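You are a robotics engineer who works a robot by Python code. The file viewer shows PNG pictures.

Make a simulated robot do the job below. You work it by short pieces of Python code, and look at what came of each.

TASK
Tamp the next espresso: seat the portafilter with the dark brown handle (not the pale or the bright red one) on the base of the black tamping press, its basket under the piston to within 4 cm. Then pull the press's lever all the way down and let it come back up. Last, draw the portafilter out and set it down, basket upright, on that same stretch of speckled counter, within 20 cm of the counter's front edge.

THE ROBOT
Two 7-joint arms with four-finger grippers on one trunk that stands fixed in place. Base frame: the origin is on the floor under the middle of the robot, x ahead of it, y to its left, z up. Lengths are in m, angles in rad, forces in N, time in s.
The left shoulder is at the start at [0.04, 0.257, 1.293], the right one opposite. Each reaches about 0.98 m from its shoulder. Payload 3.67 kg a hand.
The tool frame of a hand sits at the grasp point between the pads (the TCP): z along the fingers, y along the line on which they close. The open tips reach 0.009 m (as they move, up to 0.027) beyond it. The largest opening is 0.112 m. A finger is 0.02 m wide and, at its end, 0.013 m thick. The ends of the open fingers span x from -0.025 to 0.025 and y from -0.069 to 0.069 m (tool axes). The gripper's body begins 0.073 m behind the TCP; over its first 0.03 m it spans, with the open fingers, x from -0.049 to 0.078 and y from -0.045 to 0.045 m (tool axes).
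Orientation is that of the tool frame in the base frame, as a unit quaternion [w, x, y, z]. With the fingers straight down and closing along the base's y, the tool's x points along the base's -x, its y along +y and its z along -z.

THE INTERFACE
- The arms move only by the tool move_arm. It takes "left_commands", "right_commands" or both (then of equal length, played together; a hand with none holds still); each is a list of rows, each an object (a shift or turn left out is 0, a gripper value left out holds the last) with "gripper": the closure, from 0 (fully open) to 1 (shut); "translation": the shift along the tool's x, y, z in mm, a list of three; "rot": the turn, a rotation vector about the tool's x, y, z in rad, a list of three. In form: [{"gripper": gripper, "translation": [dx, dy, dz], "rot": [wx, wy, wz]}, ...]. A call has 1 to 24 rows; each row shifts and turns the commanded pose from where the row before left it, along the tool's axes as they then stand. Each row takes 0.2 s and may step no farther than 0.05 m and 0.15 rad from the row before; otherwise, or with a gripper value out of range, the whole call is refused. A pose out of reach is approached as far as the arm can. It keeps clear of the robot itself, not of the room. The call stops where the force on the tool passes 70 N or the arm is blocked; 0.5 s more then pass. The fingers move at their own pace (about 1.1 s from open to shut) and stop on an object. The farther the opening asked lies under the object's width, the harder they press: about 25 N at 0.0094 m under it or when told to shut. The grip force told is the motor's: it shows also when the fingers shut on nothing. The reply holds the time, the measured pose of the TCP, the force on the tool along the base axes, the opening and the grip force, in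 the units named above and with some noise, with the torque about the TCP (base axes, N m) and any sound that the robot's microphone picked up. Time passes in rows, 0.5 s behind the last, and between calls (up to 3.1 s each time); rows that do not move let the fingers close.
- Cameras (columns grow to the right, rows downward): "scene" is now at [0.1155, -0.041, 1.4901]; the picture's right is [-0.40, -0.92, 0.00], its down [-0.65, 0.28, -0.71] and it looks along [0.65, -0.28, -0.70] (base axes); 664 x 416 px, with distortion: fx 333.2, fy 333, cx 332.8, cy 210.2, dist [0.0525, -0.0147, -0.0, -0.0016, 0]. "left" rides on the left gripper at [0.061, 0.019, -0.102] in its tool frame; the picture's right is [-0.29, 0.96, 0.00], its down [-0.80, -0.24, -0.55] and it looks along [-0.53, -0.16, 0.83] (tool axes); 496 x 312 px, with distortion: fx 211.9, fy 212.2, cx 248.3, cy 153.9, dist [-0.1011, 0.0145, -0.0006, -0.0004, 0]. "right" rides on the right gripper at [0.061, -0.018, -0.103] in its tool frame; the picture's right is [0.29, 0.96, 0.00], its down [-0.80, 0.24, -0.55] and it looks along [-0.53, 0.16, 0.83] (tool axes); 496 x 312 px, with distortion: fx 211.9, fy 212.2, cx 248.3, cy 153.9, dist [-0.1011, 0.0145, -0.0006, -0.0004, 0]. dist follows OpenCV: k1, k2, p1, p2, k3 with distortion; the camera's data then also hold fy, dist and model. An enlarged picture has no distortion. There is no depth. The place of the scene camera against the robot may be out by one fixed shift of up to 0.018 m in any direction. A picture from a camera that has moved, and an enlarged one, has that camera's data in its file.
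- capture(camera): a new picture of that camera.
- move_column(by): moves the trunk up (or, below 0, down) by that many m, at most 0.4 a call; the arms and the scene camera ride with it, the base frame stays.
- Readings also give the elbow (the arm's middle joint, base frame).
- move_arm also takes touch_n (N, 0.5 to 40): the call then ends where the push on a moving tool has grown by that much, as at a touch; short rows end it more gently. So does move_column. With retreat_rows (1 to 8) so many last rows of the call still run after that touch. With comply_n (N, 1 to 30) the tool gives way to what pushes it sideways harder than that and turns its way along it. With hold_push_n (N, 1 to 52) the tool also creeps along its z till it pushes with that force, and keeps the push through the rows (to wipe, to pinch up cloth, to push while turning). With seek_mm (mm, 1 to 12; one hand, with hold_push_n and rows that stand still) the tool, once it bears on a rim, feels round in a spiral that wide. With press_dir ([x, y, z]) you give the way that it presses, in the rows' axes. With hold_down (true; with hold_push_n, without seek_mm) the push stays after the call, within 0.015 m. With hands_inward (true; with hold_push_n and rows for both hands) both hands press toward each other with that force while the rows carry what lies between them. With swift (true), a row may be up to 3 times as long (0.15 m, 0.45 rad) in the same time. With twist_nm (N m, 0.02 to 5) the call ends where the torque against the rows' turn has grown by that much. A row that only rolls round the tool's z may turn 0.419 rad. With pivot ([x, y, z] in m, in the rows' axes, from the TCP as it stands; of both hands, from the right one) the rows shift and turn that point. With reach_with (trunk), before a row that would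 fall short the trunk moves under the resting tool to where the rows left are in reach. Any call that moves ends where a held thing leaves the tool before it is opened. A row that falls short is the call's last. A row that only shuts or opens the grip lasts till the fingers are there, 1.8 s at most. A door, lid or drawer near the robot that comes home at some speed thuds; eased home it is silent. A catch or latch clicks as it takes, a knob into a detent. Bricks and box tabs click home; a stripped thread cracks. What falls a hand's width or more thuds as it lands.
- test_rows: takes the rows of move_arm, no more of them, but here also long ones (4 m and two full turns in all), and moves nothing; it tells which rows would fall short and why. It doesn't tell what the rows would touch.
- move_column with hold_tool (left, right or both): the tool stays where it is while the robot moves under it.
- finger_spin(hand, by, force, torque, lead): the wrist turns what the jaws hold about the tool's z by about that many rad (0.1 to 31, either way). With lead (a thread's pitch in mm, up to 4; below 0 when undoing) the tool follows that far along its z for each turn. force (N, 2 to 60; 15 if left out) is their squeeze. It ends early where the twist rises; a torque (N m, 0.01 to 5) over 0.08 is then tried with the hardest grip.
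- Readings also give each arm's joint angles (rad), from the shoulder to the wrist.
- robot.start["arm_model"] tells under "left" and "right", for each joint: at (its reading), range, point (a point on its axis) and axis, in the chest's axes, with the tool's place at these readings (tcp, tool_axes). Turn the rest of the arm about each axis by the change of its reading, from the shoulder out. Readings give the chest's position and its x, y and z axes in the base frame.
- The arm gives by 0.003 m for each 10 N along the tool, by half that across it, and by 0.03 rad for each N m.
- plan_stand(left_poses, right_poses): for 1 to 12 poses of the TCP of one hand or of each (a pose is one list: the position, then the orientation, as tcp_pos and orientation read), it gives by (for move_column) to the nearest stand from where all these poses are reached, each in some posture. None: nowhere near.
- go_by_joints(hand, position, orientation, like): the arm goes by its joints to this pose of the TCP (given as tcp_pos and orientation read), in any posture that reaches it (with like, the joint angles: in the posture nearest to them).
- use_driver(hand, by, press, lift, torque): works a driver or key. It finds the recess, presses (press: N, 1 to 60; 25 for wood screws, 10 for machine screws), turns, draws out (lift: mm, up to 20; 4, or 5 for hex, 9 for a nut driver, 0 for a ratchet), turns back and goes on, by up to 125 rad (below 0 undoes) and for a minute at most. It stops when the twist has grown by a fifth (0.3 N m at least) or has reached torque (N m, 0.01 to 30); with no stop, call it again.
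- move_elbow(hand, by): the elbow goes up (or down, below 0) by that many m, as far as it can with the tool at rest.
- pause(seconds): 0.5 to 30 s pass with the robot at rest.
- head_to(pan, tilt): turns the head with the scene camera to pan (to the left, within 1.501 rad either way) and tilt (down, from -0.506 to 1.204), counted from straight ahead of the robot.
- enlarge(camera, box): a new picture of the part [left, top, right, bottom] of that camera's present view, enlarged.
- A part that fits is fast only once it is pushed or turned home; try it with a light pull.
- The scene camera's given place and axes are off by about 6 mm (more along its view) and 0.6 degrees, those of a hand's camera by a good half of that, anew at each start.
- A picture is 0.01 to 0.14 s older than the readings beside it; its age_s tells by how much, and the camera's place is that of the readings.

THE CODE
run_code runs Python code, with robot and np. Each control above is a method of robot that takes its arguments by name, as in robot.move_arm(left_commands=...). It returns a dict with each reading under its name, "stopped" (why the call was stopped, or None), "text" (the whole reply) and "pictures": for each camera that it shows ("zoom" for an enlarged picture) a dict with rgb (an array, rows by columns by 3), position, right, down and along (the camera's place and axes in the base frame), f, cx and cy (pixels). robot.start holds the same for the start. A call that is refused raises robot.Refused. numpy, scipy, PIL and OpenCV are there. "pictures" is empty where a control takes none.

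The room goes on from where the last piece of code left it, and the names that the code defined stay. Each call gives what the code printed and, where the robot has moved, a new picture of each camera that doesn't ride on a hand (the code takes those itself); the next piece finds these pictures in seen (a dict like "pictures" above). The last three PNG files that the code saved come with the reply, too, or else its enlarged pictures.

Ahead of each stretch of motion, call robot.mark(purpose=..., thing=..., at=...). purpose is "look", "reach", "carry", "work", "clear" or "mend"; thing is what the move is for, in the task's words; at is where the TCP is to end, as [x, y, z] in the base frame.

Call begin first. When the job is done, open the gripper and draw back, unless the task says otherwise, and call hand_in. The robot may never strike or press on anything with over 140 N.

Request:
begin()

```text
The code runs in /workdir/runs/start0.
time: 0.0
left_tcp_pos: [0.4231, 0.0762, 1.4555]
left_orientation: [-0.002, 0.0, 1.0, 0.001]
left_force: [-0.3, -0.1, -0.4]
left_moment: [-0.03, 0.0, 0.02]
left_width: 0.1118
left_gripper_force: 0.0
left_joint angles: [2.311, 0.545, -1.497, 1.606, 2.262, -1.96, 1.229]
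left_elbow: [0.2722, 0.4116, 1.5096]
right_tcp_pos: [0.3652, -0.3546, 1.3287]
right_orientation: [-0.001, 0.0, 1.0, 0.001]
right_force: [-0.7, 0.3, 0.1]
right_moment: [0.0, 0.0, -0.02]
right_width: 0.1118
right_gripper_force: 0.0
right_joint angles: [0.195, 2.007, 0.356, 2.124, -0.899, 1.77, -2.48]
right_elbow: [0.0385, -0.5717, 1.4548]
trunk travel left (down, up): [-0.414, 0.1]
chest position: [0.0033, -0.0033, 1.2918]
chest axes: [[1.0, -0.0002, -0.0033], [0.0002, 1.0, 0.0012], [0.0033, -0.0012, 1.0]]
head pan, tilt: [-0.408, 0.777]
at 0 s; pictures: scene
```

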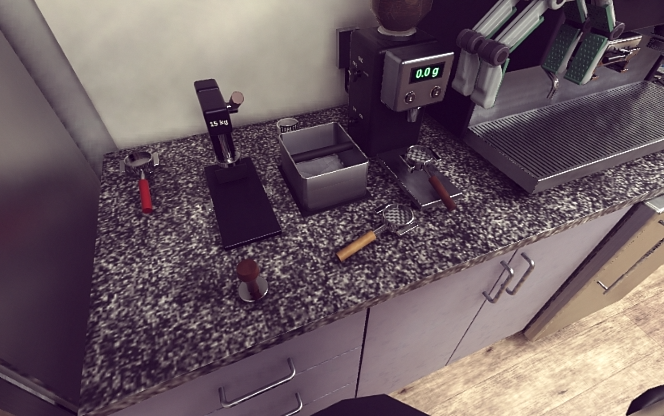

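```python
from PIL import Image
import json
print(robot.start.keys())
s=robot.start['pictures']['scene']
print({k:v for k,v in s.items() if k!='rgb'})
def save(p,name,scale=1):
    im=Image.fromarray(np.asarray(p['rgb']).astype(np.uint8))
    if scale!=1: im=im.resize((im.width*scale,im.height*scale),Image.LANCZOS)
    im.save(name)
save(s,'s0.png',2)
l0=robot.capture(camera='left')['pictures']['left']; r0=robot.capture(camera='right')['pictures']['right']
save(l0,'l0.png',2); save(r0,'r0.png',2)
print({k:v for k,v in l0.items() if k!='rgb'})
print({k:v for k,v in r0.items() if k!='rgb'})
print(robot.start['arm_model'])
```

```text
dict_keys(['stopped', 'text', 'time', 'left_tcp_pos', 'left_orientation', 'left_force', 'left_moment', 'left_width', 'left_gripper_force', 'left_joint angles', 'left_elbow', 'right_tcp_pos', 'right_orientation', 'right_force', 'right_moment', 'right_width', 'right_gripper_force', 'right_joint angles', 'right_elbow', 'trunk travel left (down, up)', 'chest position', 'chest axes', 'head pan, tilt', 'pictures', 'arm_model'])
{'position': array([ 0.1155, -0.041 ,  1.4901]), 'right': array([-3.980e-01, -9.174e-01,  3.000e-04]), 'down': array([-0.6459,  0.28  , -0.7103]), 'along': array([ 0.6515, -0.2829, -0.7039]), 'f': 333.2, 'cx': 332.8, 'cy': 210.2, 'fy': 333.0, 'dist': array([ 0.0525, -0.0147, -0.    , -0.0016,  0.    ]), 'model': 'radial', 'age_s': 0.121}
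{'position': array([0.3614, 0.095 , 1.5597]), 'right': array([0.2885, 0.9575, 0.0013]), 'down': array([ 0.7983, -0.2412,  0.5519]), 'along': array([ 0.5288, -0.1582, -0.8339]), 'f': 211.9, 'cx': 248.3, 'cy': 153.9, 'fy': 212.2, 'dist': array([-0.1011,  0.0145, -0.0006, -0.0004,  0.    ]), 'model': 'radial', 'age_s': 0.111}
{'position': array([ 0.3029, -0.3718,  1.4325]), 'right': array([-2.873e-01,  9.578e-01,  7.000e-04]), 'down': array([0.7974, 0.2387, 0.5541]), 'along': array([ 0.5306,  0.1598, -0.8324]), 'f': 211.9, 'cx': 248.3, 'cy': 153.9, 'fy': 212.2, 'dist': array([-0.1011,  0.0145, -0.0006, -0.0004,  0.    ]), 'model': 'radial', 'age_s': 0.119}
{'left': {'at': [2.31029, 0.54384, -1.49837, 1.60605, 2.26107, -1.96035, 1.22819], 'range': [[-1.15192, 2.96706], [-0.40143, 2.56563], [-2.56563, 2.56563], [0.03491, 2.51327], [-2.86234, 2.86234], [-2.00713, 2.00713], [-3.00197, 3.00197]], 'point': [[0.0357, 0.1826, 0.0008], [0.0357, 0.258, 0.0007], [0.1022, 0.3126, 0.0617], [0.268, 0.4125, 0.217], [0.3282, 0.317, 0.2851], [0.4121, 0.0804, 0.389], [0.4124, 0.0803, 0.334]], 'axis': [[0.0, -1.0, 0.0012], [-0.6763, 0.0009, 0.7366], [-0.6304, -0.518, -0.5782], [0.7021, -0.0628, -0.7093], [-0.3087, 0.8708, -0.3827], [-0.9418, -0.336, -0.0049], [-0.0057, 0.0014, 1.0]], 'slides': [False, False, False, False, False, False, False], 'tcp': [0.4133, 0.0801, 0.1675], 'tool_axes': [[-1.0, 0.0, -0.0057], [0.0, 1.0, -0.0014], [0.0057, -0.0014, -1.0]]}, 'right': {'at': [0.19495, 2.00748, 0.35552, 2.12494, -0.89884, 1.76976, -2.48029], 'range': [[-1.15192, 2.96706], [-0.40143, 2.56563], [-2.56563, 2.56563], [0.03491, 2.51327], [-2.86234, 2.86234], [-2.00713, 2.00713], [-3.00197, 3.00197]], 'point': [[0.0357, -0.1796, 0.0012], [0.0357, -0.2551, 0.0013], [0.0269, -0.3505, 0.0452], [0.0342,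 -0.5686, 0.1634], [0.1452, -0.514, 0.209], [0.3551, -0.3504, 0.2636], [0.3554, -0.3504, 0.2086]], 'axis': [[0.0, -1.0, 0.0012], [-0.9804, -0.0002, -0.1969], [-0.0833, -0.9056, 0.4158], [-0.5086, 0.3974, 0.7638], [0.7726, 0.6022, 0.2011], [-0.614, 0.7893, -0.0046], [0.0056, -0.0014, -1.0]], 'slides': [False, False, False, False, False, False, False], 'tcp': [0.3564, -0.3507, 0.0421], 'tool_axes': [[-1.0, 0.0001, -0.0056], [0.0001, 1.0, -0.0014], [0.0056, -0.0014, -1.0]]}}
at 0 s; pictures: s0.png, l0.png, r0.png
```

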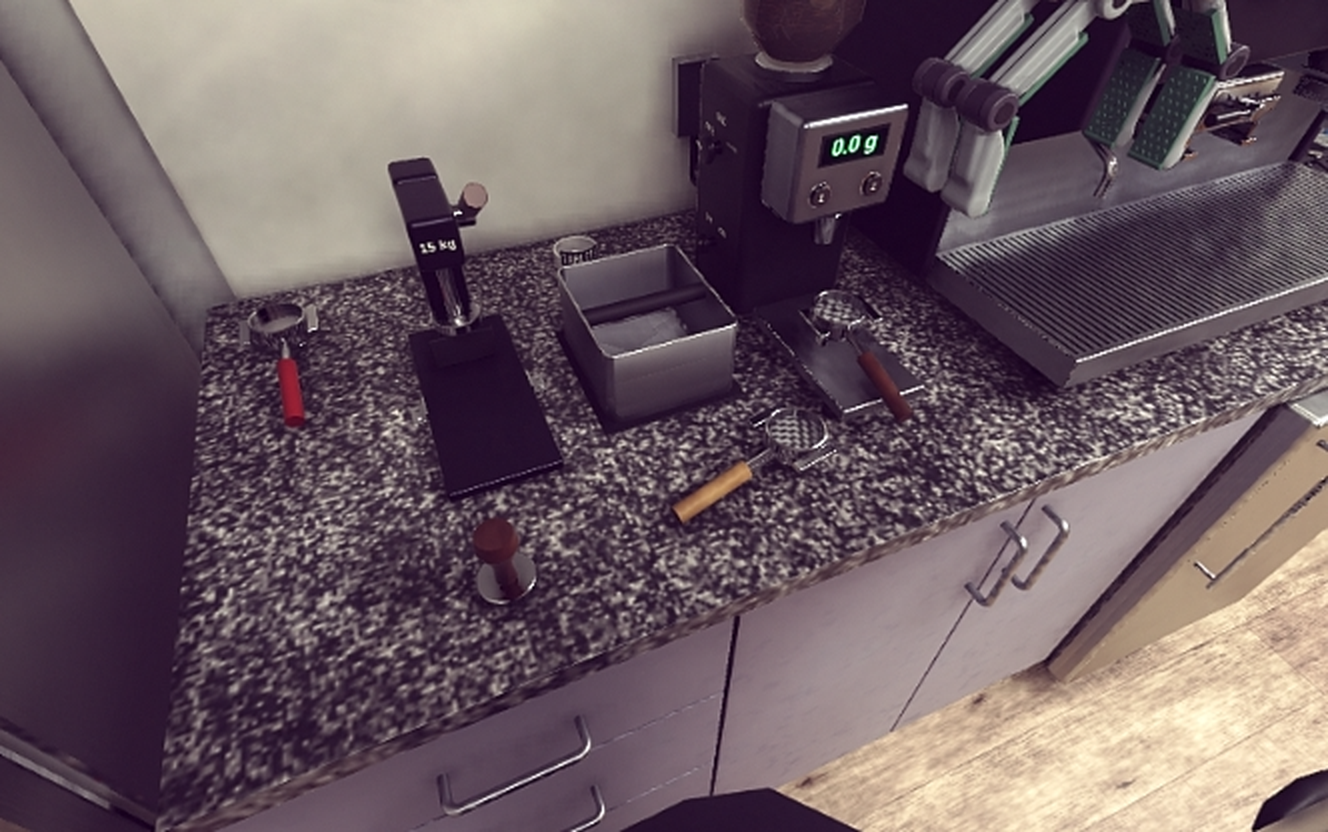

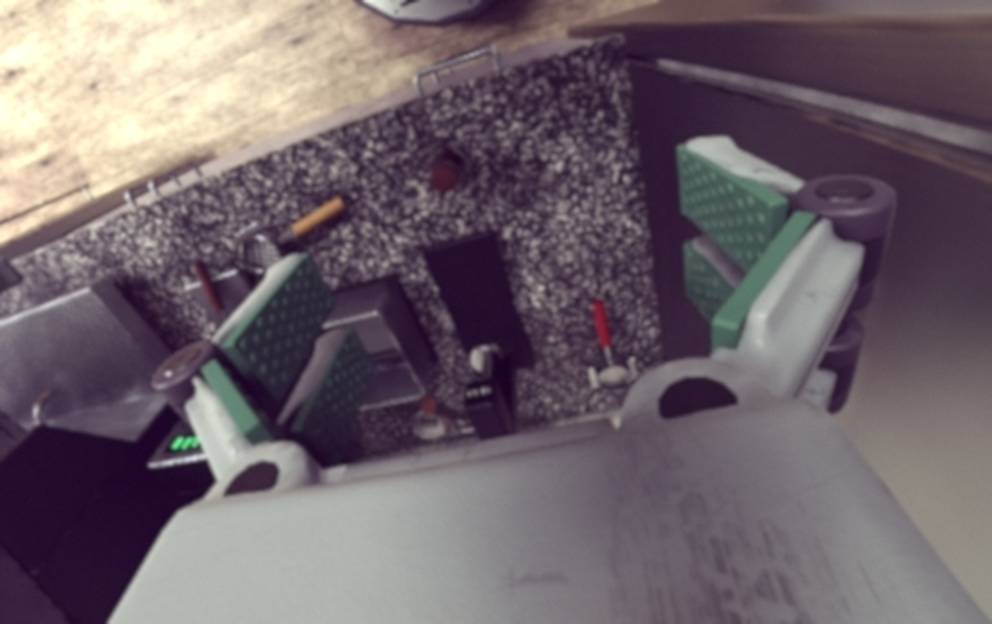

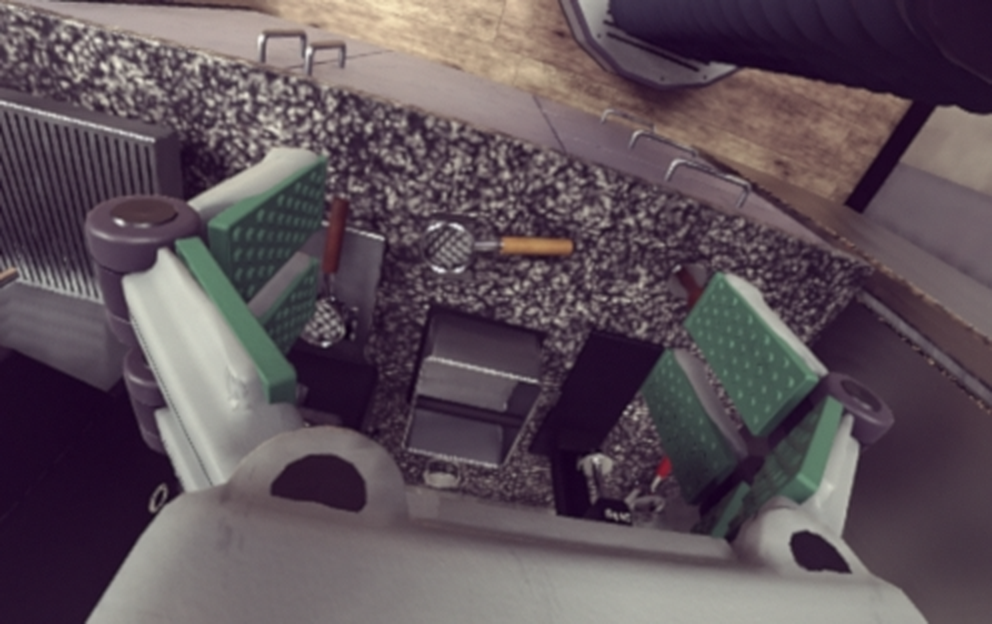

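```python
def gam(p,g=0.55):
    a=np.asarray(p['rgb']).astype(float)/255
    return dict(p,rgb=(a**g*255).astype(np.uint8))
def zoom(cam,box):
    r=robot.enlarge(camera=cam,box=box)
    return r['pictures']['zoom']
zp=zoom('scene',[160,65,310,255]); print({k:(v if k!='rgb' else v.shape) for k,v in zp.items()})
zb=zoom('scene',[370,125,490,225]); print({k:(v if k!='rgb' else v.shape) for k,v in zb.items()})
zt=zoom('scene',[180,70,270,180])
save(gam(zp),'zp.png',2); save(gam(zb),'zb.png',2); save(gam(zt),'zt.png',2)
```

```text
{'position': array([ 0.1155, -0.041 ,  1.4901]), 'right': array([-3.980e-01, -9.174e-01,  3.000e-04]), 'down': array([-0.6459,  0.28  , -0.7103]), 'along': array([ 0.6515, -0.2829, -0.7039]), 'f': 732.9, 'cx': 543.7, 'cy': 316.4, 'age_s': 0.121, 'rgb': (415, 664, 3)}
{'position': array([ 0.1155, -0.041 ,  1.4901]), 'right': array([-3.980e-01, -9.174e-01,  3.000e-04]), 'down': array([-0.6459,  0.28  , -0.7103]), 'along': array([ 0.6515, -0.2829, -0.7039]), 'f': 1385.9, 'cx': -69.5, 'cy': 353.4, 'age_s': 0.121, 'rgb': (415, 664, 3)}
at 0 s; pictures: zp.png, zb.png, zt.png
```

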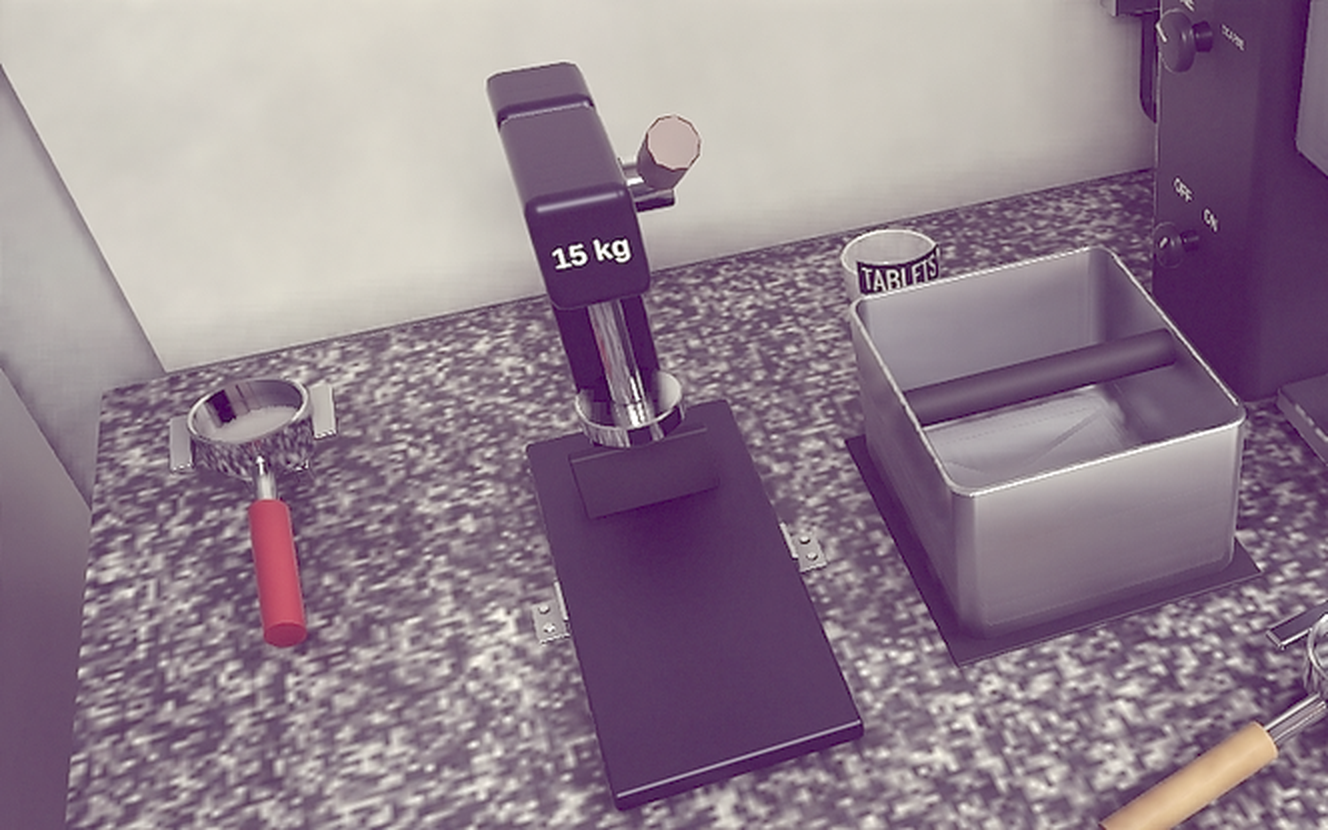

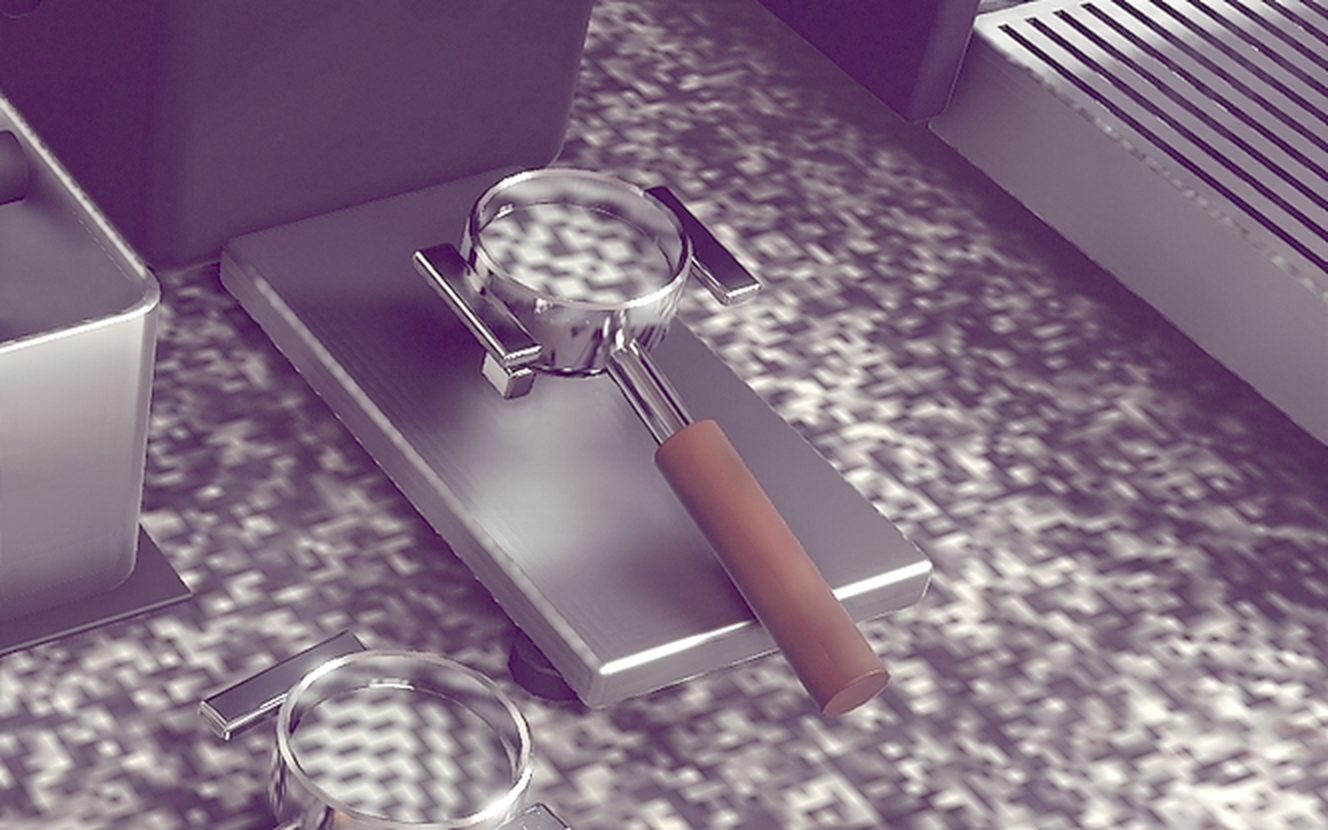

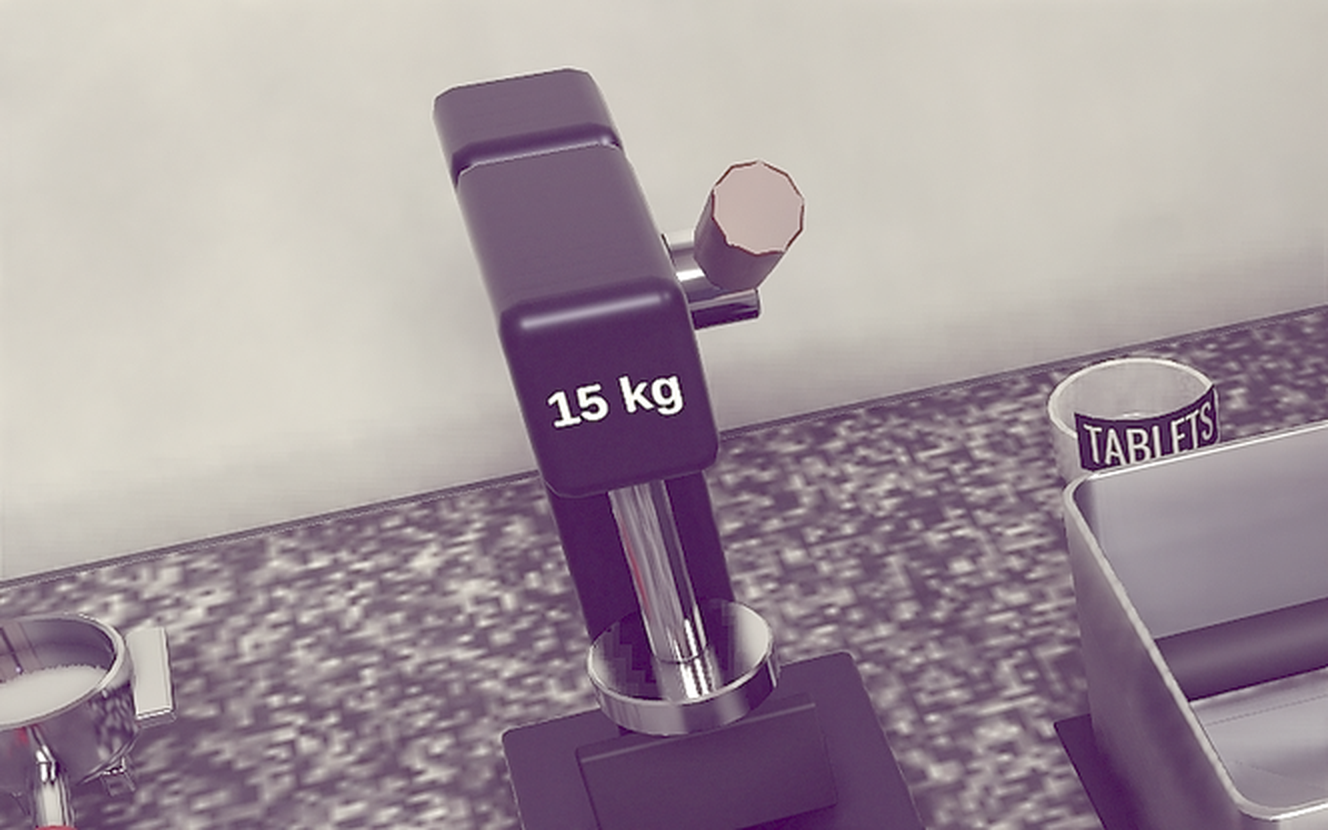

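```python
zl=zoom('left',[190,105,290,230]); 
zr=zoom('right',[130,90,230,185]); 
zr2=zoom('right',[255,160,355,270]); 
for z in (zl,zr,zr2,zt): print({k:(v if k!='rgb' else v.shape) for k,v in z.items()})
save(gam(zl),'zl.png',3); save(gam(zr),'zr.png',3); save(gam(zr2),'zr2.png',3)
```

```text
{'position': array([0.3614, 0.095 , 1.5597]), 'right': array([0.2885, 0.9575, 0.0013]), 'down': array([ 0.7983, -0.2412,  0.5519]), 'along': array([ 0.5288, -0.1582, -0.8339]), 'f': 519.2, 'cx': 268.8, 'cy': 121.0, 'age_s': 0.111, 'rgb': (312, 496, 3)}
{'position': array([ 0.3029, -0.3718,  1.4325]), 'right': array([-2.873e-01,  9.578e-01,  7.000e-04]), 'down': array([0.7974, 0.2387, 0.5541]), 'along': array([ 0.5306,  0.1598, -0.8324]), 'f': 669.6, 'cx': 471.6, 'cy': 209.8, 'age_s': 0.119, 'rgb': (312, 496, 3)}
{'position': array([ 0.3029, -0.3718,  1.4325]), 'right': array([-2.873e-01,  9.578e-01,  7.000e-04]), 'down': array([0.7974, 0.2387, 0.5541]), 'along': array([ 0.5306,  0.1598, -0.8324]), 'f': 563.6, 'cx': 88.2, 'cy': -16.3, 'age_s': 0.119, 'rgb': (312, 496, 3)}
{'position': array([ 0.1155, -0.041 ,  1.4901]), 'right': array([-3.980e-01, -9.174e-01,  3.000e-04]), 'down': array([-0.6459,  0.28  , -0.7103]), 'along': array([ 0.6515, -0.2829, -0.7039]), 'f': 1269.9, 'cx': 737.6, 'cy': 528.9, 'age_s': 0.121, 'rgb': (415, 664, 3)}
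at 0 s; pictures: zl.png, zr.png, zr2.png
```

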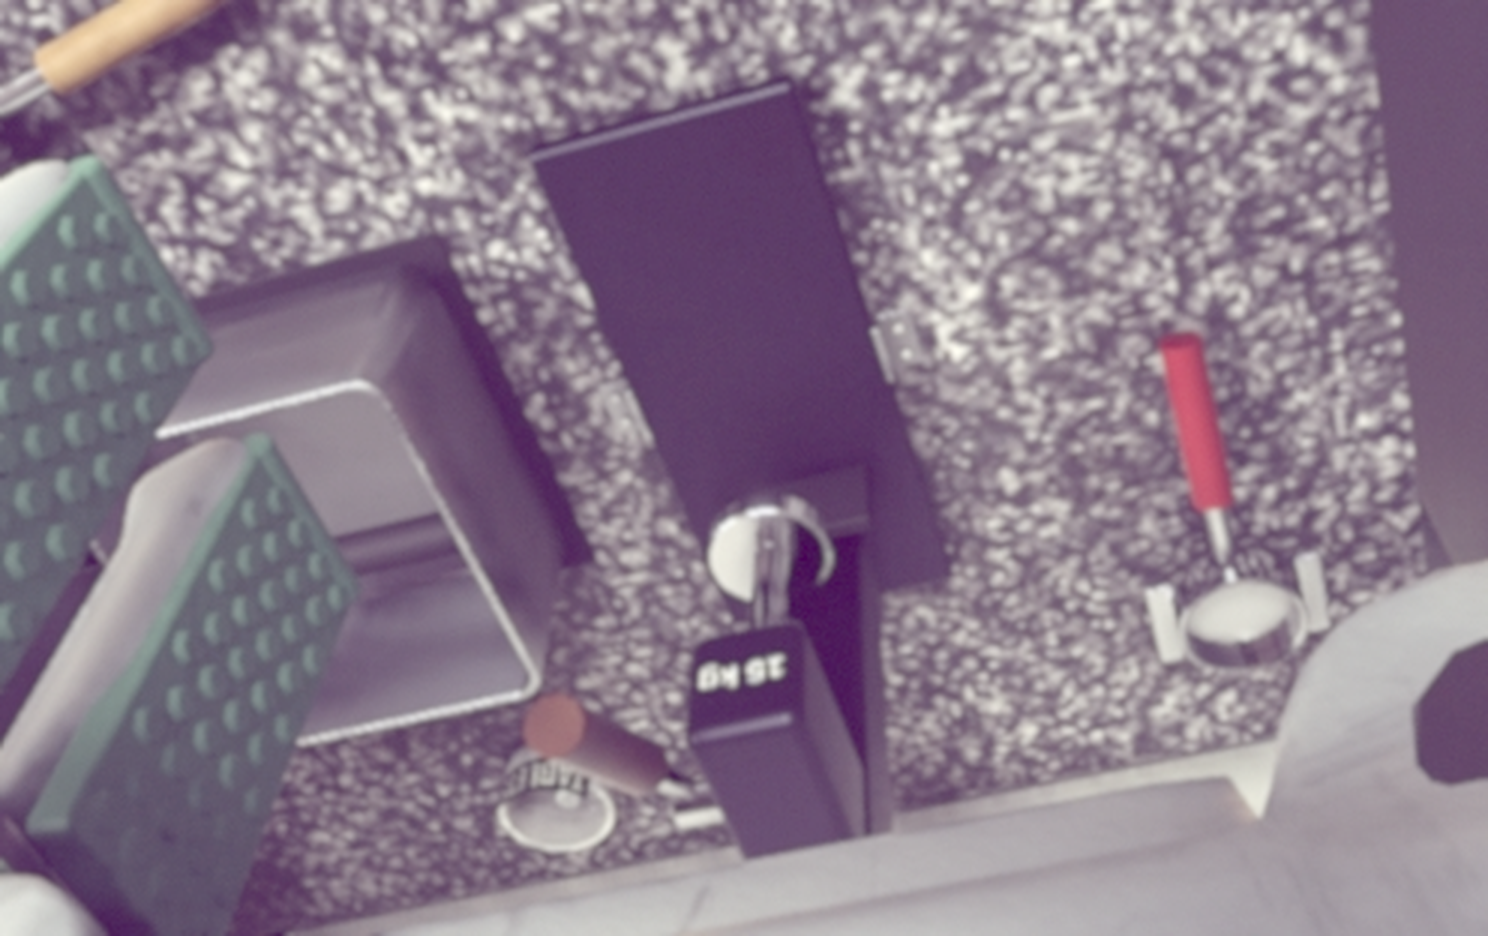

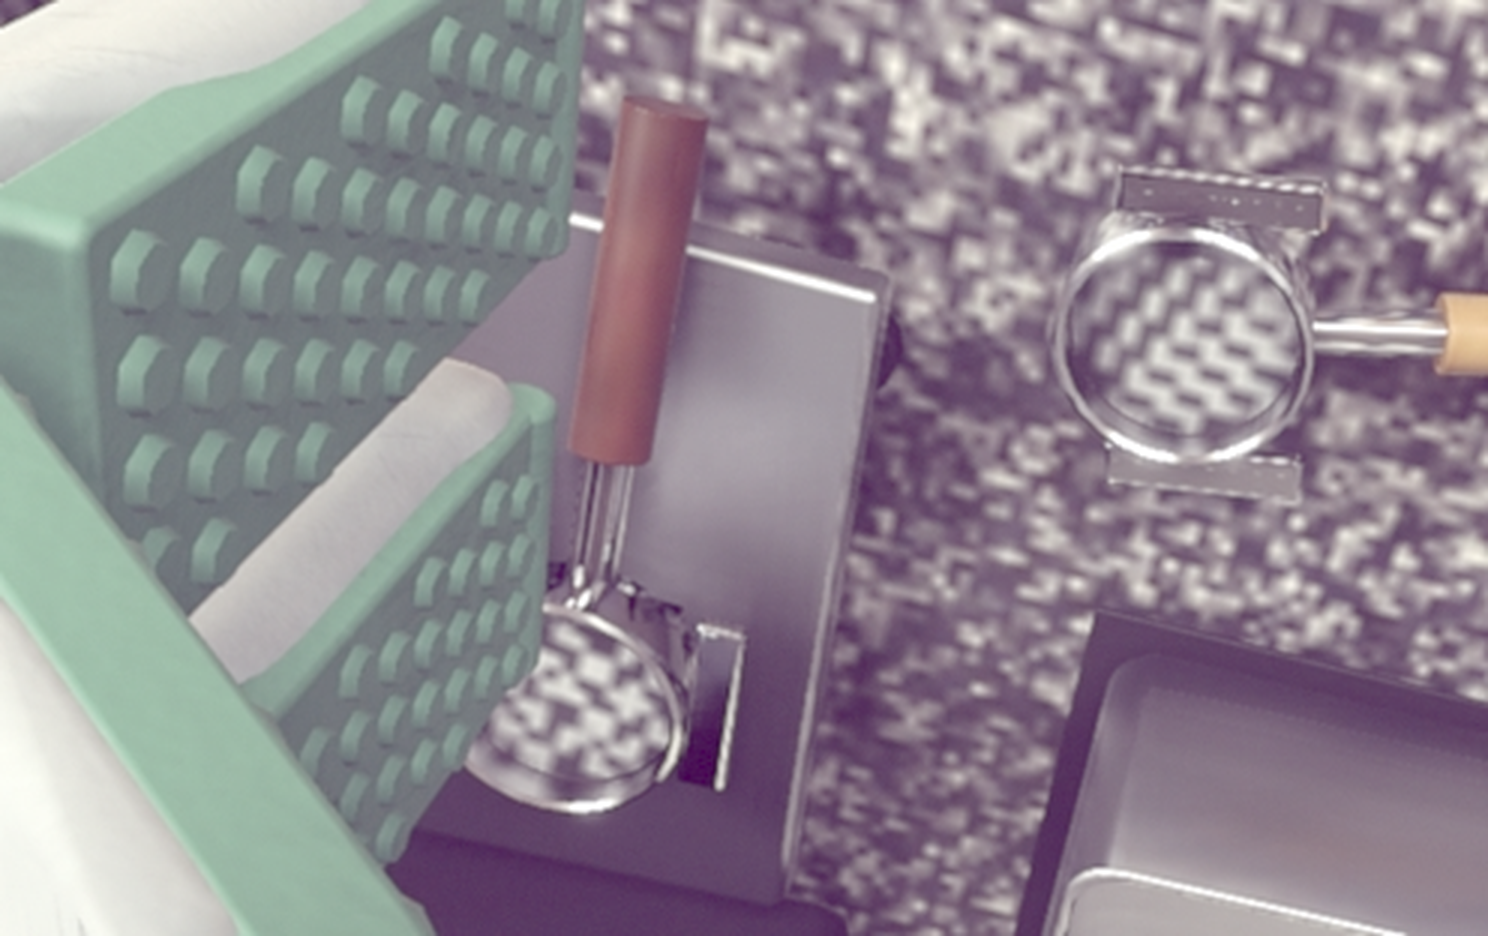

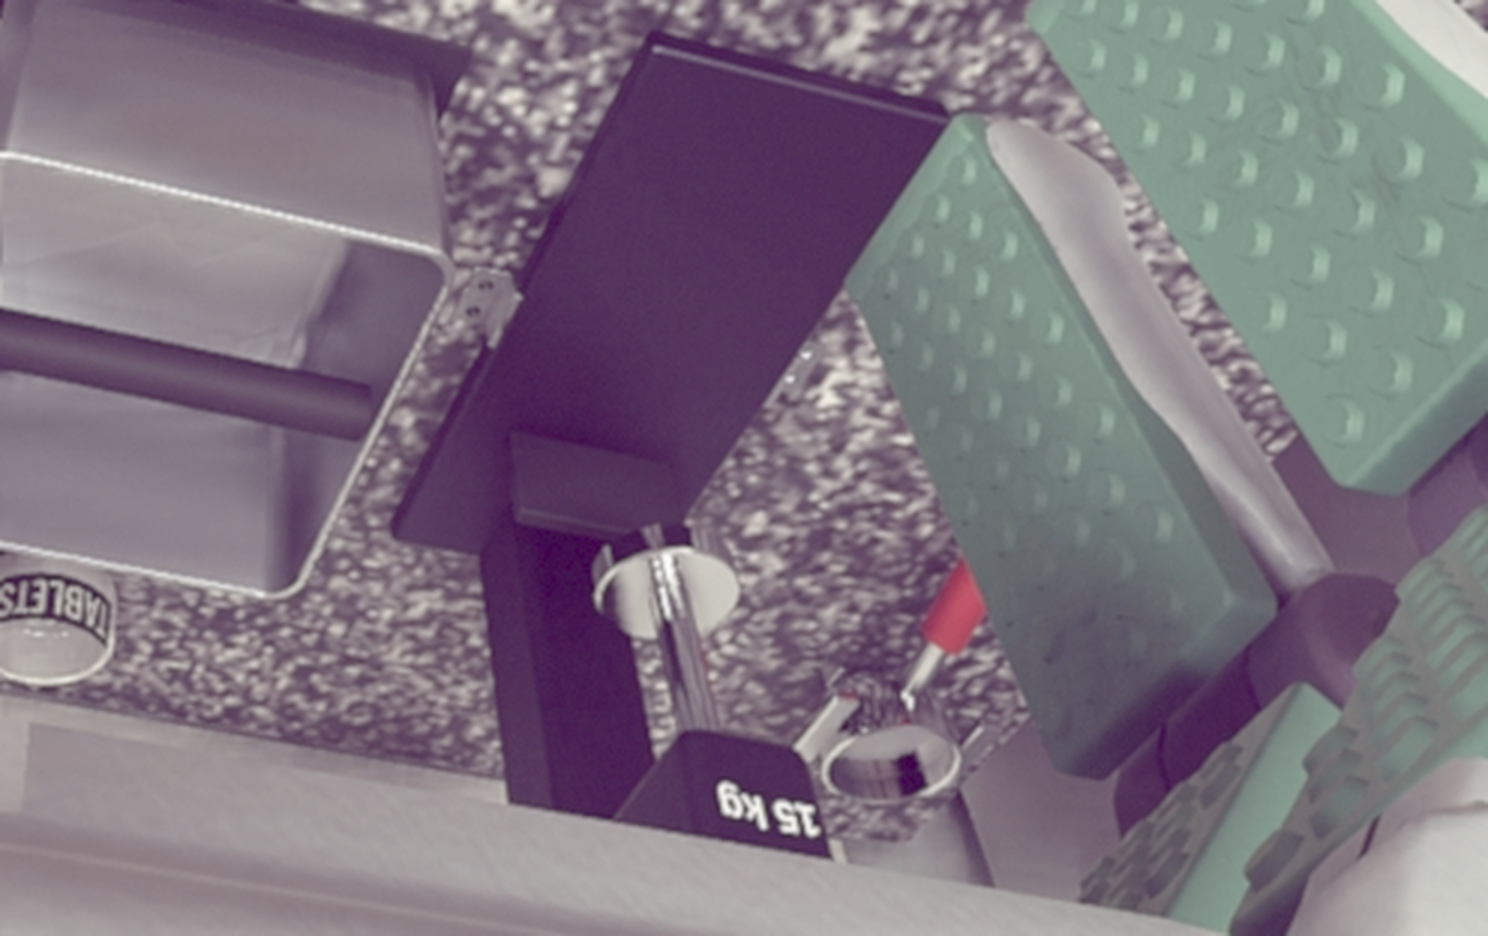

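```python
import cv2
np.set_printoptions(precision=4,suppress=True,linewidth=150)
def ray(p,u,v,sc=1):
    u=(u+0.5)/sc-0.5; v=(v+0.5)/sc-0.5
    if 'dist' in p:
        K=np.array([[p['f'],0,p['cx']],[0,p['fy'],p['cy']],[0,0,1]])
        x,y=cv2.undistortPoints(np.array([[[u,v]]],float),K,np.array(p['dist']))[0,0]
    else:
        x=(u-p['cx'])/p['f']; y=(v-p['cy'])/p['f']
    d=np.array(p['right'])*x+np.array(p['down'])*y+np.array(p['along'])
    return np.array(p['position']),d/np.linalg.norm(d)
def tri(*rs):
    A=np.zeros((3,3));b=np.zeros(3)
    for o,d in rs:
        M=np.eye(3)-np.outer(d,d);A+=M;b+=M@o
    X=np.linalg.solve(A,b)
    return X,np.array([np.linalg.norm(np.cross(X-o,d)) for o,d in rs])
def onz(r,z):
    o,d=r; return o+d*(z-o[2])/d[2]
def proj(p,X,sc=1):
    q=np.array(X)-p['position']; z=q@p['along']; x=q@p['right']/z; y=q@p['down']/z
    if 'dist' in p:
        k1,k2,p1,p2,k3=p['dist'];r2=x*x+y*y;f=1+k1*r2+k2*r2*r2
        x,y=x*f+2*p1*x*y+p2*(r2+2*x*x),y*f+p1*(r2+2*y*y)+2*p2*x*y
    return (np.array([x*p['f']+p['cx'],y*p.get('fy',p['f'])+p['cy']])+0.5)*sc-0.5
pts={
'base FR top':[ray(zp,859,722,2),ray(zl,536,160,3),ray(zr2,655,48,3)],
'base FL top':[ray(zp,616,796,2),ray(zl,789,88,3),ray(zr2,945,120,3)],
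'base BR top':[ray(zp,725,401,2),ray(zr2,397,538,3)],
'base BL top':[ray(zp,527,447,2),ray(zl,945,577,3)],
'piston top c':[ray(zt,682,651,2),ray(zl,770,553,3),ray(zr2,667,592,3)],
'15kg':[ray(zt,616,402,2),ray(zl,741,672,3),ray(zr2,768,812,3)],
'lever tip':[ray(zt,758,208,2),ray(zl,554,726,3)],
'stop bottom R':[ray(zp,719,486,2),ray(zr2,511,431,3)],
'stop bottom L':[ray(zp,590,519,2),ray(zr2,672,463,3),ray(zl,863,464,3)],
'stop top R':[ray(zp,707,429,2),ray(zr2,517,512,3)],
'stop top L':[ray(zp,573,461,2),ray(zl,866,522,3)],
'brown end':[ray(zb,857,694,2),ray(zr,666,108,3)],
'brown start':[ray(zb,686,444,2),ray(zr,610,452,3)],
'brown rim c':[ray(zb,581,238,2),ray(zr,570,706,3)],
'ear near L':[ray(zb,503,359,2),ray(zr,745,634,3)],
'ear far L':[ray(zb,416,254,2),ray(zr,723,790,3)],
'tray FL':[ray(zb,603,669,2),ray(zr,874,298,3)],
'pale rim':[ray(zb,405,740,2),ray(zr,1186,344,3)],
'red rim':[ray(zp,250,411,2),ray(zl,1243,624,3),ray(zr2,891,763,3)],
'mat FR':[ray(zp,1261,572,2),ray(zr,1097,612,3)],
'mat FL':[ray(zp,959,666,2),ray(zl,440,235,3),ray(zr2,473,48,3)],
'tablets rim':[ray(zp,889,255,2),ray(zl,556,815,3),ray(zr2,48,650,3)],
}
for k,v in pts.items(): print(k,*tri(*v))
```

```text
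base FR top [ 0.6273 -0.1226  0.9208] [0.0118 0.0103 0.0023]
base FL top [ 0.6268 -0.0002  0.922 ] [0.0094 0.0086 0.0015]
base BR top [ 0.8951 -0.1326  0.9492] [0. 0.]
base BL top [ 0.9221 -0.0029  0.9257] [0.0095 0.0095]
piston top c [ 0.7977 -0.0625  1.0274] [0.0113 0.0116 0.0016]
15kg [ 0.7686 -0.0622  1.1293] [0.0102 0.0105 0.0018]
lever tip [ 0.7077 -0.1041  1.2015] [0.0103 0.0103]
stop bottom R [ 0.8144 -0.1095  0.9489] [0.0002 0.0002]
stop bottom L [ 0.8309 -0.0249  0.9315] [0.0107 0.0012 0.0104]
stop top R [ 0.8184 -0.1104  0.9873] [0.0004 0.0004]
stop top L [ 0.8432 -0.0269  0.9634] [0.01 0.01]
brown end [ 0.502  -0.4969  0.9687] [0.0053 0.0053]
brown start [ 0.5839 -0.4949  0.9943] [0.0043 0.0043]
brown rim c [ 0.6358 -0.488   1.0319] [0.0028 0.0028]
ear near L [ 0.6162 -0.4529  1.0132] [0.0028 0.0028]
ear far L [ 0.662  -0.4517  1.0196] [0.0029 0.0029]
tray FL [ 0.5392 -0.443   0.9654] [0.0042 0.0042]
pale rim [ 0.5192 -0.3652  0.987 ] [0.0034 0.0034]
red rim [0.9598 0.1409 0.97  ] [0.0102 0.011  0.0011]
mat FR [ 0.6339 -0.3694  0.9405] [0.0028 0.0028]
mat FL [ 0.654  -0.1853  0.9108] [0.013  0.0109 0.0027]
tablets rim [ 1.0152 -0.2661  0.9493] [0.0134 0.0129 0.0035]
at 0 s; pictures: none, as the robot has not moved
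```

```python
def projN(p,X):
    q=X-p['position']; z=q@p['along']; x=q@p['right']/z; y=q@p['down']/z
    if 'dist' in p:
        k1,k2,p1,p2,k3=p['dist'];r2=x*x+y*y;f=1+k1*r2+k2*r2*r2
        x,y=x*f+2*p1*x*y+p2*(r2+2*x*x),y*f+p1*(r2+2*y*y)+2*p2*x*y
    return np.stack([x*p['f']+p['cx'],y*p.get('fy',p['f'])+p['cy']],-1)
def ortho(p,z,xr=(0.3,1.15),yr=(-0.75,0.35),res=0.001):
    xs=np.arange(xr[1],xr[0],-res); ys=np.arange(yr[1],yr[0],-res)
    X,Y=np.meshgrid(xs,ys,indexing='ij')
    P=np.stack([X,Y,np.full_like(X,z)],-1)
    uv=projN(p,P).astype(np.float32)
    return cv2.remap(np.asarray(p['rgb']).astype(np.uint8),uv[...,0],uv[...,1],cv2.INTER_CUBIC),P
os_,P=ortho(s,0.92); ol,_=ortho(l0,0.92); or_,_=ortho(r0,0.92)
for n,o in (('os',os_),('ol',ol),('or',or_)): save(gam({'rgb':o},0.7),n+'.png')
```

```text
at 0 s; pictures: os.png, ol.png, or.png
```

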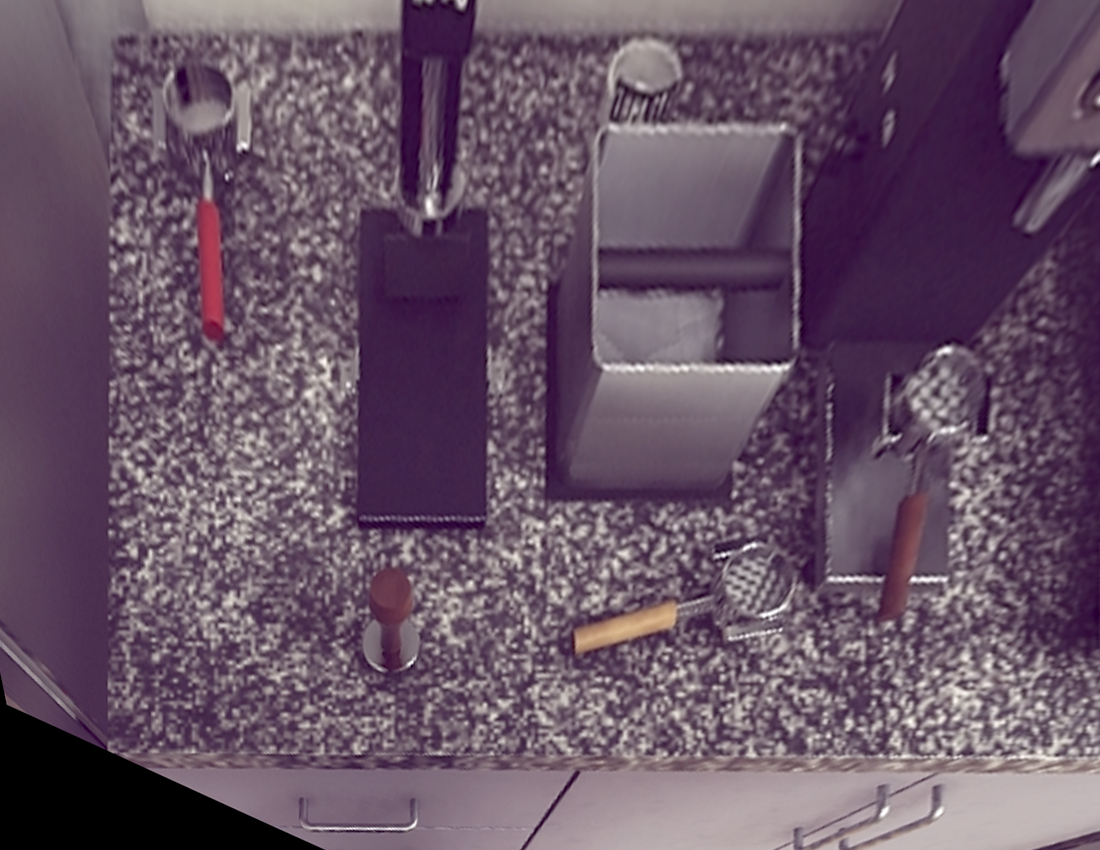

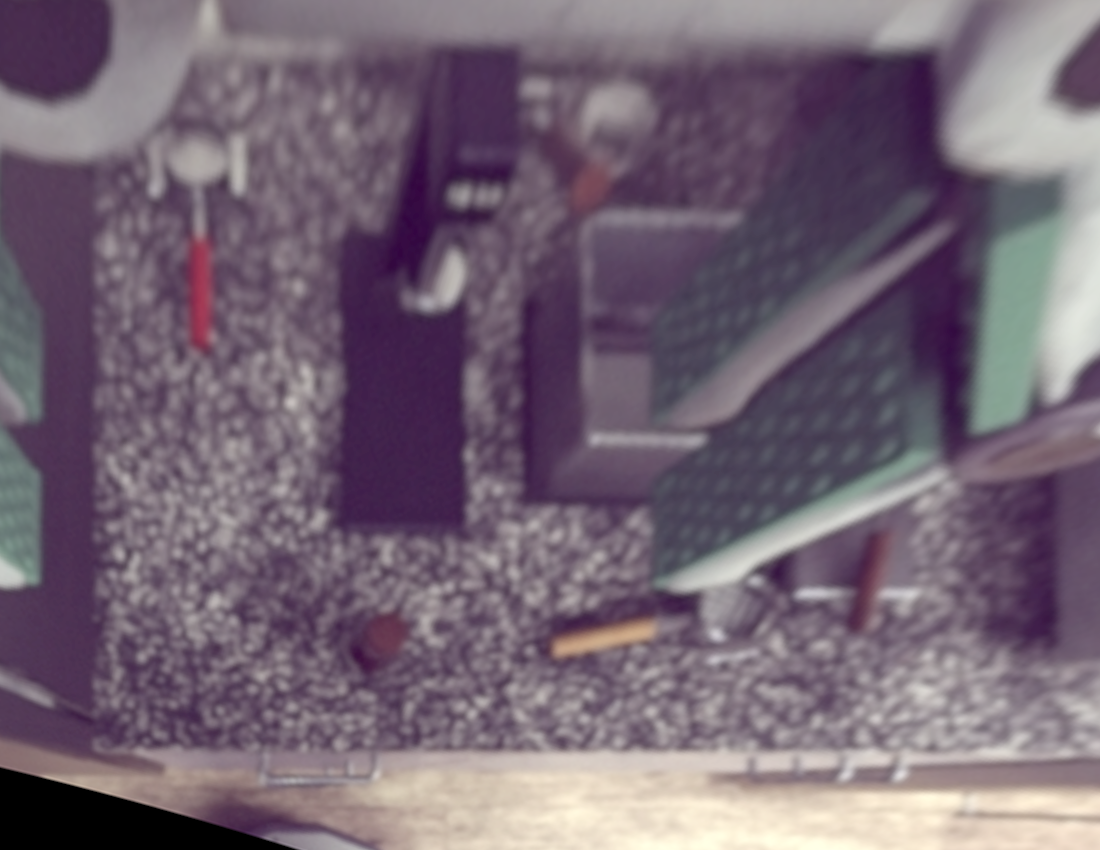

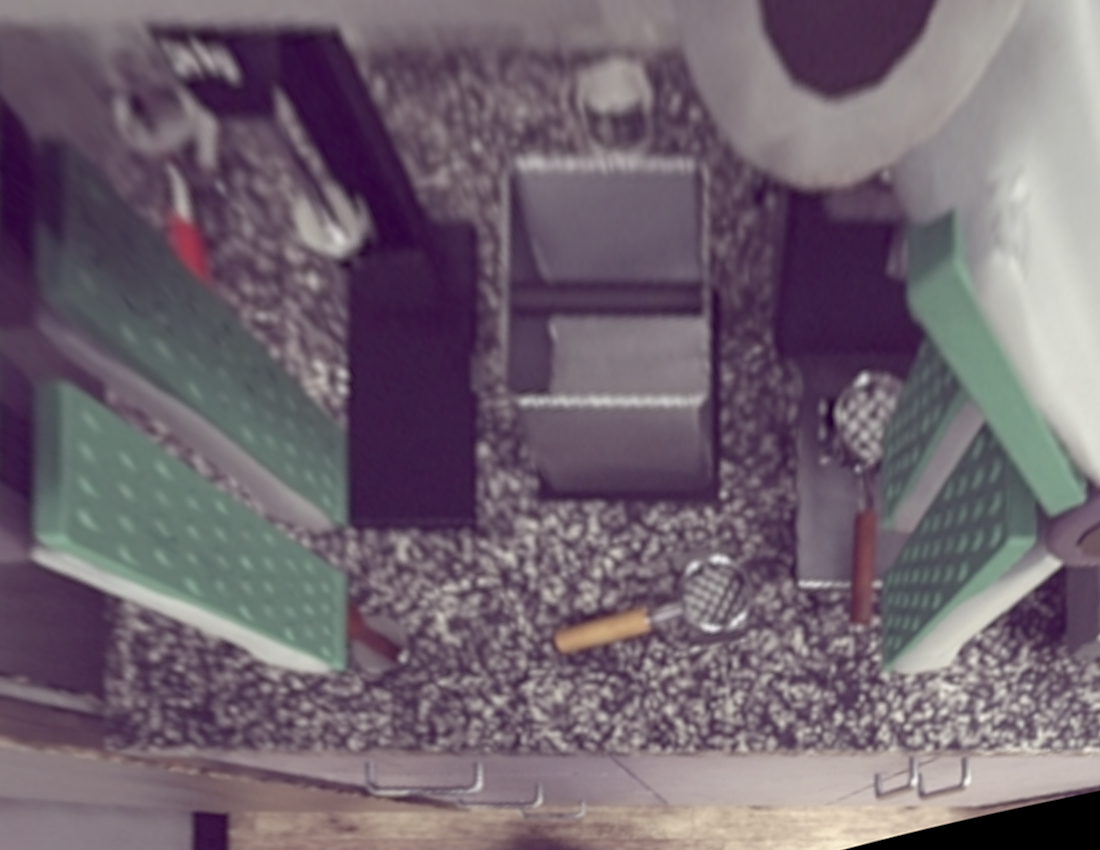

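```python
from scipy.spatial.transform import Rotation as Rot
from scipy.optimize import least_squares
def gray(o):
    g=cv2.cvtColor(o,cv2.COLOR_RGB2GRAY).astype(np.float32)
    return cv2.GaussianBlur(g,(0,0),1.5)-cv2.GaussianBlur(g,(0,0),10)
def match(oa,ob,P,h=25,srch=35,step=30,thr=0.55):
    a=gray(oa);b=gray(ob);out=[]
    for i in range(h+srch,a.shape[0]-h-srch,step):
        for j in range(h+srch,a.shape[1]-h-srch,step):
            if P[i,j,0]<0.43: continue
            t=a[i-h:i+h+1,j-h:j+h+1]
            if t.std()<6: continue
            r=cv2.matchTemplate(b[i-h-srch:i+h+srch+1,j-h-srch:j+h+srch+1],t,cv2.TM_CCOEFF_NORMED)
            _,mx,_,(x,y)=cv2.minMaxLoc(r)
            if mx<thr or x in(0,2*srch) or y in (0,2*srch): continue
            r2=r.copy(); r2[max(0,y-6):y+7,max(0,x-6):x+7]=0
            if r2.max()>0.75*mx: continue
            dx=0.5*(r[y,x-1]-r[y,x+1])/(r[y,x-1]-2*mx+r[y,x+1]); dy=0.5*(r[y-1,x]-r[y+1,x])/(r[y-1,x]-2*mx+r[y+1,x])
            out.append((P[i,j],P[i,j]-np.array([y+dy-srch,x+dx-srch,0])*0.001,mx))
    return out
M={('s','l'):match(os_,ol,P),('s','r'):match(os_,or_,P),('l','r'):match(ol,or_,P)}
for k,v in M.items(): print(k,len(v),np.median([b-a for a,b,_ in v],0))
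cams={'s':s,'l':l0,'r':r0}
def which(o):
    return min(cams,key=lambda k:np.linalg.norm(cams[k]['position']-o))
def Rc(p): return np.stack([p['right'],p['down'],p['along']],1)
idx={'s':0,'l':6,'r':12}
def corr_ray(k,o,d,x):
    R=Rc(cams[k]); t=x[idx[k]:idx[k]+3]; w=x[idx[k]+3:idx[k]+6]
    return o+R@t, Rot.from_rotvec(R@w).apply(d)
def resid(x):
    r=[]
    for (a,b),v in M.items():
        A=np.array([m[0] for m in v]);B=np.array([m[1] for m in v])
        oa,da=corr_ray(a,cams[a]['position'],A-cams[a]['position'],x);ob,db=corr_ray(b,cams[b]['position'],B-cams[b]['position'],x)
        pa=oa+da*((x[18]-oa[2])/da[:,2])[:,None];pb=ob+db*((x[18]-ob[2])/db[:,2])[:,None]
        r+=list(((pa-pb)[:,:2]/0.001).ravel())
    for k,v in pts.items():
        rs=[corr_ray(which(o),o,d,x) for o,d in v]
        X,_=tri(*rs)
        for o,d in rs: r+=list(np.cross(X-o,d)/0.001)
    r=np.array(r); r=np.sign(r)*np.sqrt(2*(np.sqrt(1+r*r)-1))
    sig=np.array([.01,.01,.012,.008,.008,.008]+[.003,.003,.004,.006,.006,.006]*2)
    return np.concatenate([r,x[:18]/sig])
x0=np.zeros(19);x0[18]=0.92
sol=least_squares(resid,x0,x_scale=0.01); X0=sol.x
print(X0[:6],X0[6:12],X0[12:18],X0[18],np.sqrt(np.mean(sol.fun**2)))
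print(np.sqrt(np.diag(np.linalg.inv(sol.jac.T@sol.jac))))
for k,v in pts.items(): print(k,*tri(*[corr_ray(which(o),o,d,X0) for o,d in v]))
```

```text
('s', 'l') 286 [-0.0038  0.018   0.    ]
('s', 'r') 190 [0.0014 0.0067 0.    ]
('l', 'r') 147 [ 0.0028 -0.0166  0.    ]
[-0.0096 -0.0049  0.0159 -0.0082 -0.0038 -0.0028] [-0.0107  0.0019  0.0005 -0.0062 -0.0019 -0.0017] [ 0.0099  0.0024  0.0037 -0.001  -0.0027  0.0008] 0.928216459250662 0.7884577472381656
[0.0023 0.0025 0.0031 0.0008 0.0026 0.0025 0.0029 0.0022 0.0029 0.0014 0.0022 0.0029 0.0028 0.0024 0.0028 0.0007 0.0021 0.0029 0.0055]
base FR top [ 0.6195 -0.1211  0.9375] [0.002  0.0017 0.0012]
base FL top [ 0.6191 -0.0031  0.9382] [0.0011 0.0012 0.0008]
base BR top [ 0.9003 -0.1226  0.9435] [0.0016 0.0016]
base BL top [ 0.9117 -0.005   0.9355] [0.0017 0.0017]
piston top c [ 0.7859 -0.0627  1.0384] [0.0016 0.0009 0.0009]
15kg [ 0.7571 -0.0624  1.1374] [0.0019 0.0009 0.0011]
lever tip [ 0.6958 -0.1022  1.2096] [0.0001 0.0001]
stop bottom R [ 0.8177 -0.1001  0.9453] [0.0012 0.0012]
stop bottom L [ 0.8187 -0.0262  0.9449] [0.0018 0.001  0.0014]
stop top R [ 0.8214 -0.101   0.9837] [0.0016 0.0016]
stop top L [ 0.8321 -0.0283  0.9749] [0.0008 0.0008]
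brown end [ 0.5109 -0.488   0.9599] [0.0012 0.0012]
brown start [ 0.5964 -0.4881  0.9812] [0.0013 0.0013]
brown rim c [ 0.6514 -0.4825  1.0167] [0.0009 0.0009]
ear near L [ 0.6288 -0.4453  1.0007] [0.0006 0.0006]
ear far L [ 0.6764 -0.4446  1.0059] [0.0015 0.0015]
tray FL [ 0.5478 -0.4335  0.957 ] [0.001 0.001]
pale rim [ 0.5257 -0.3545  0.982 ] [0.0005 0.0005]
red rim [0.9466 0.1357 0.9797] [0.0023 0.001  0.0013]
mat FR [ 0.6426 -0.3596  0.932 ] [0.001 0.001]
mat FL [ 0.6456 -0.1815  0.9277] [0.0028 0.0025 0.0018]
tablets rim [ 0.9995 -0.26    0.9611] [0.0044 0.0019 0.0027]
at 0 s; pictures: none, as the robot has not moved
```

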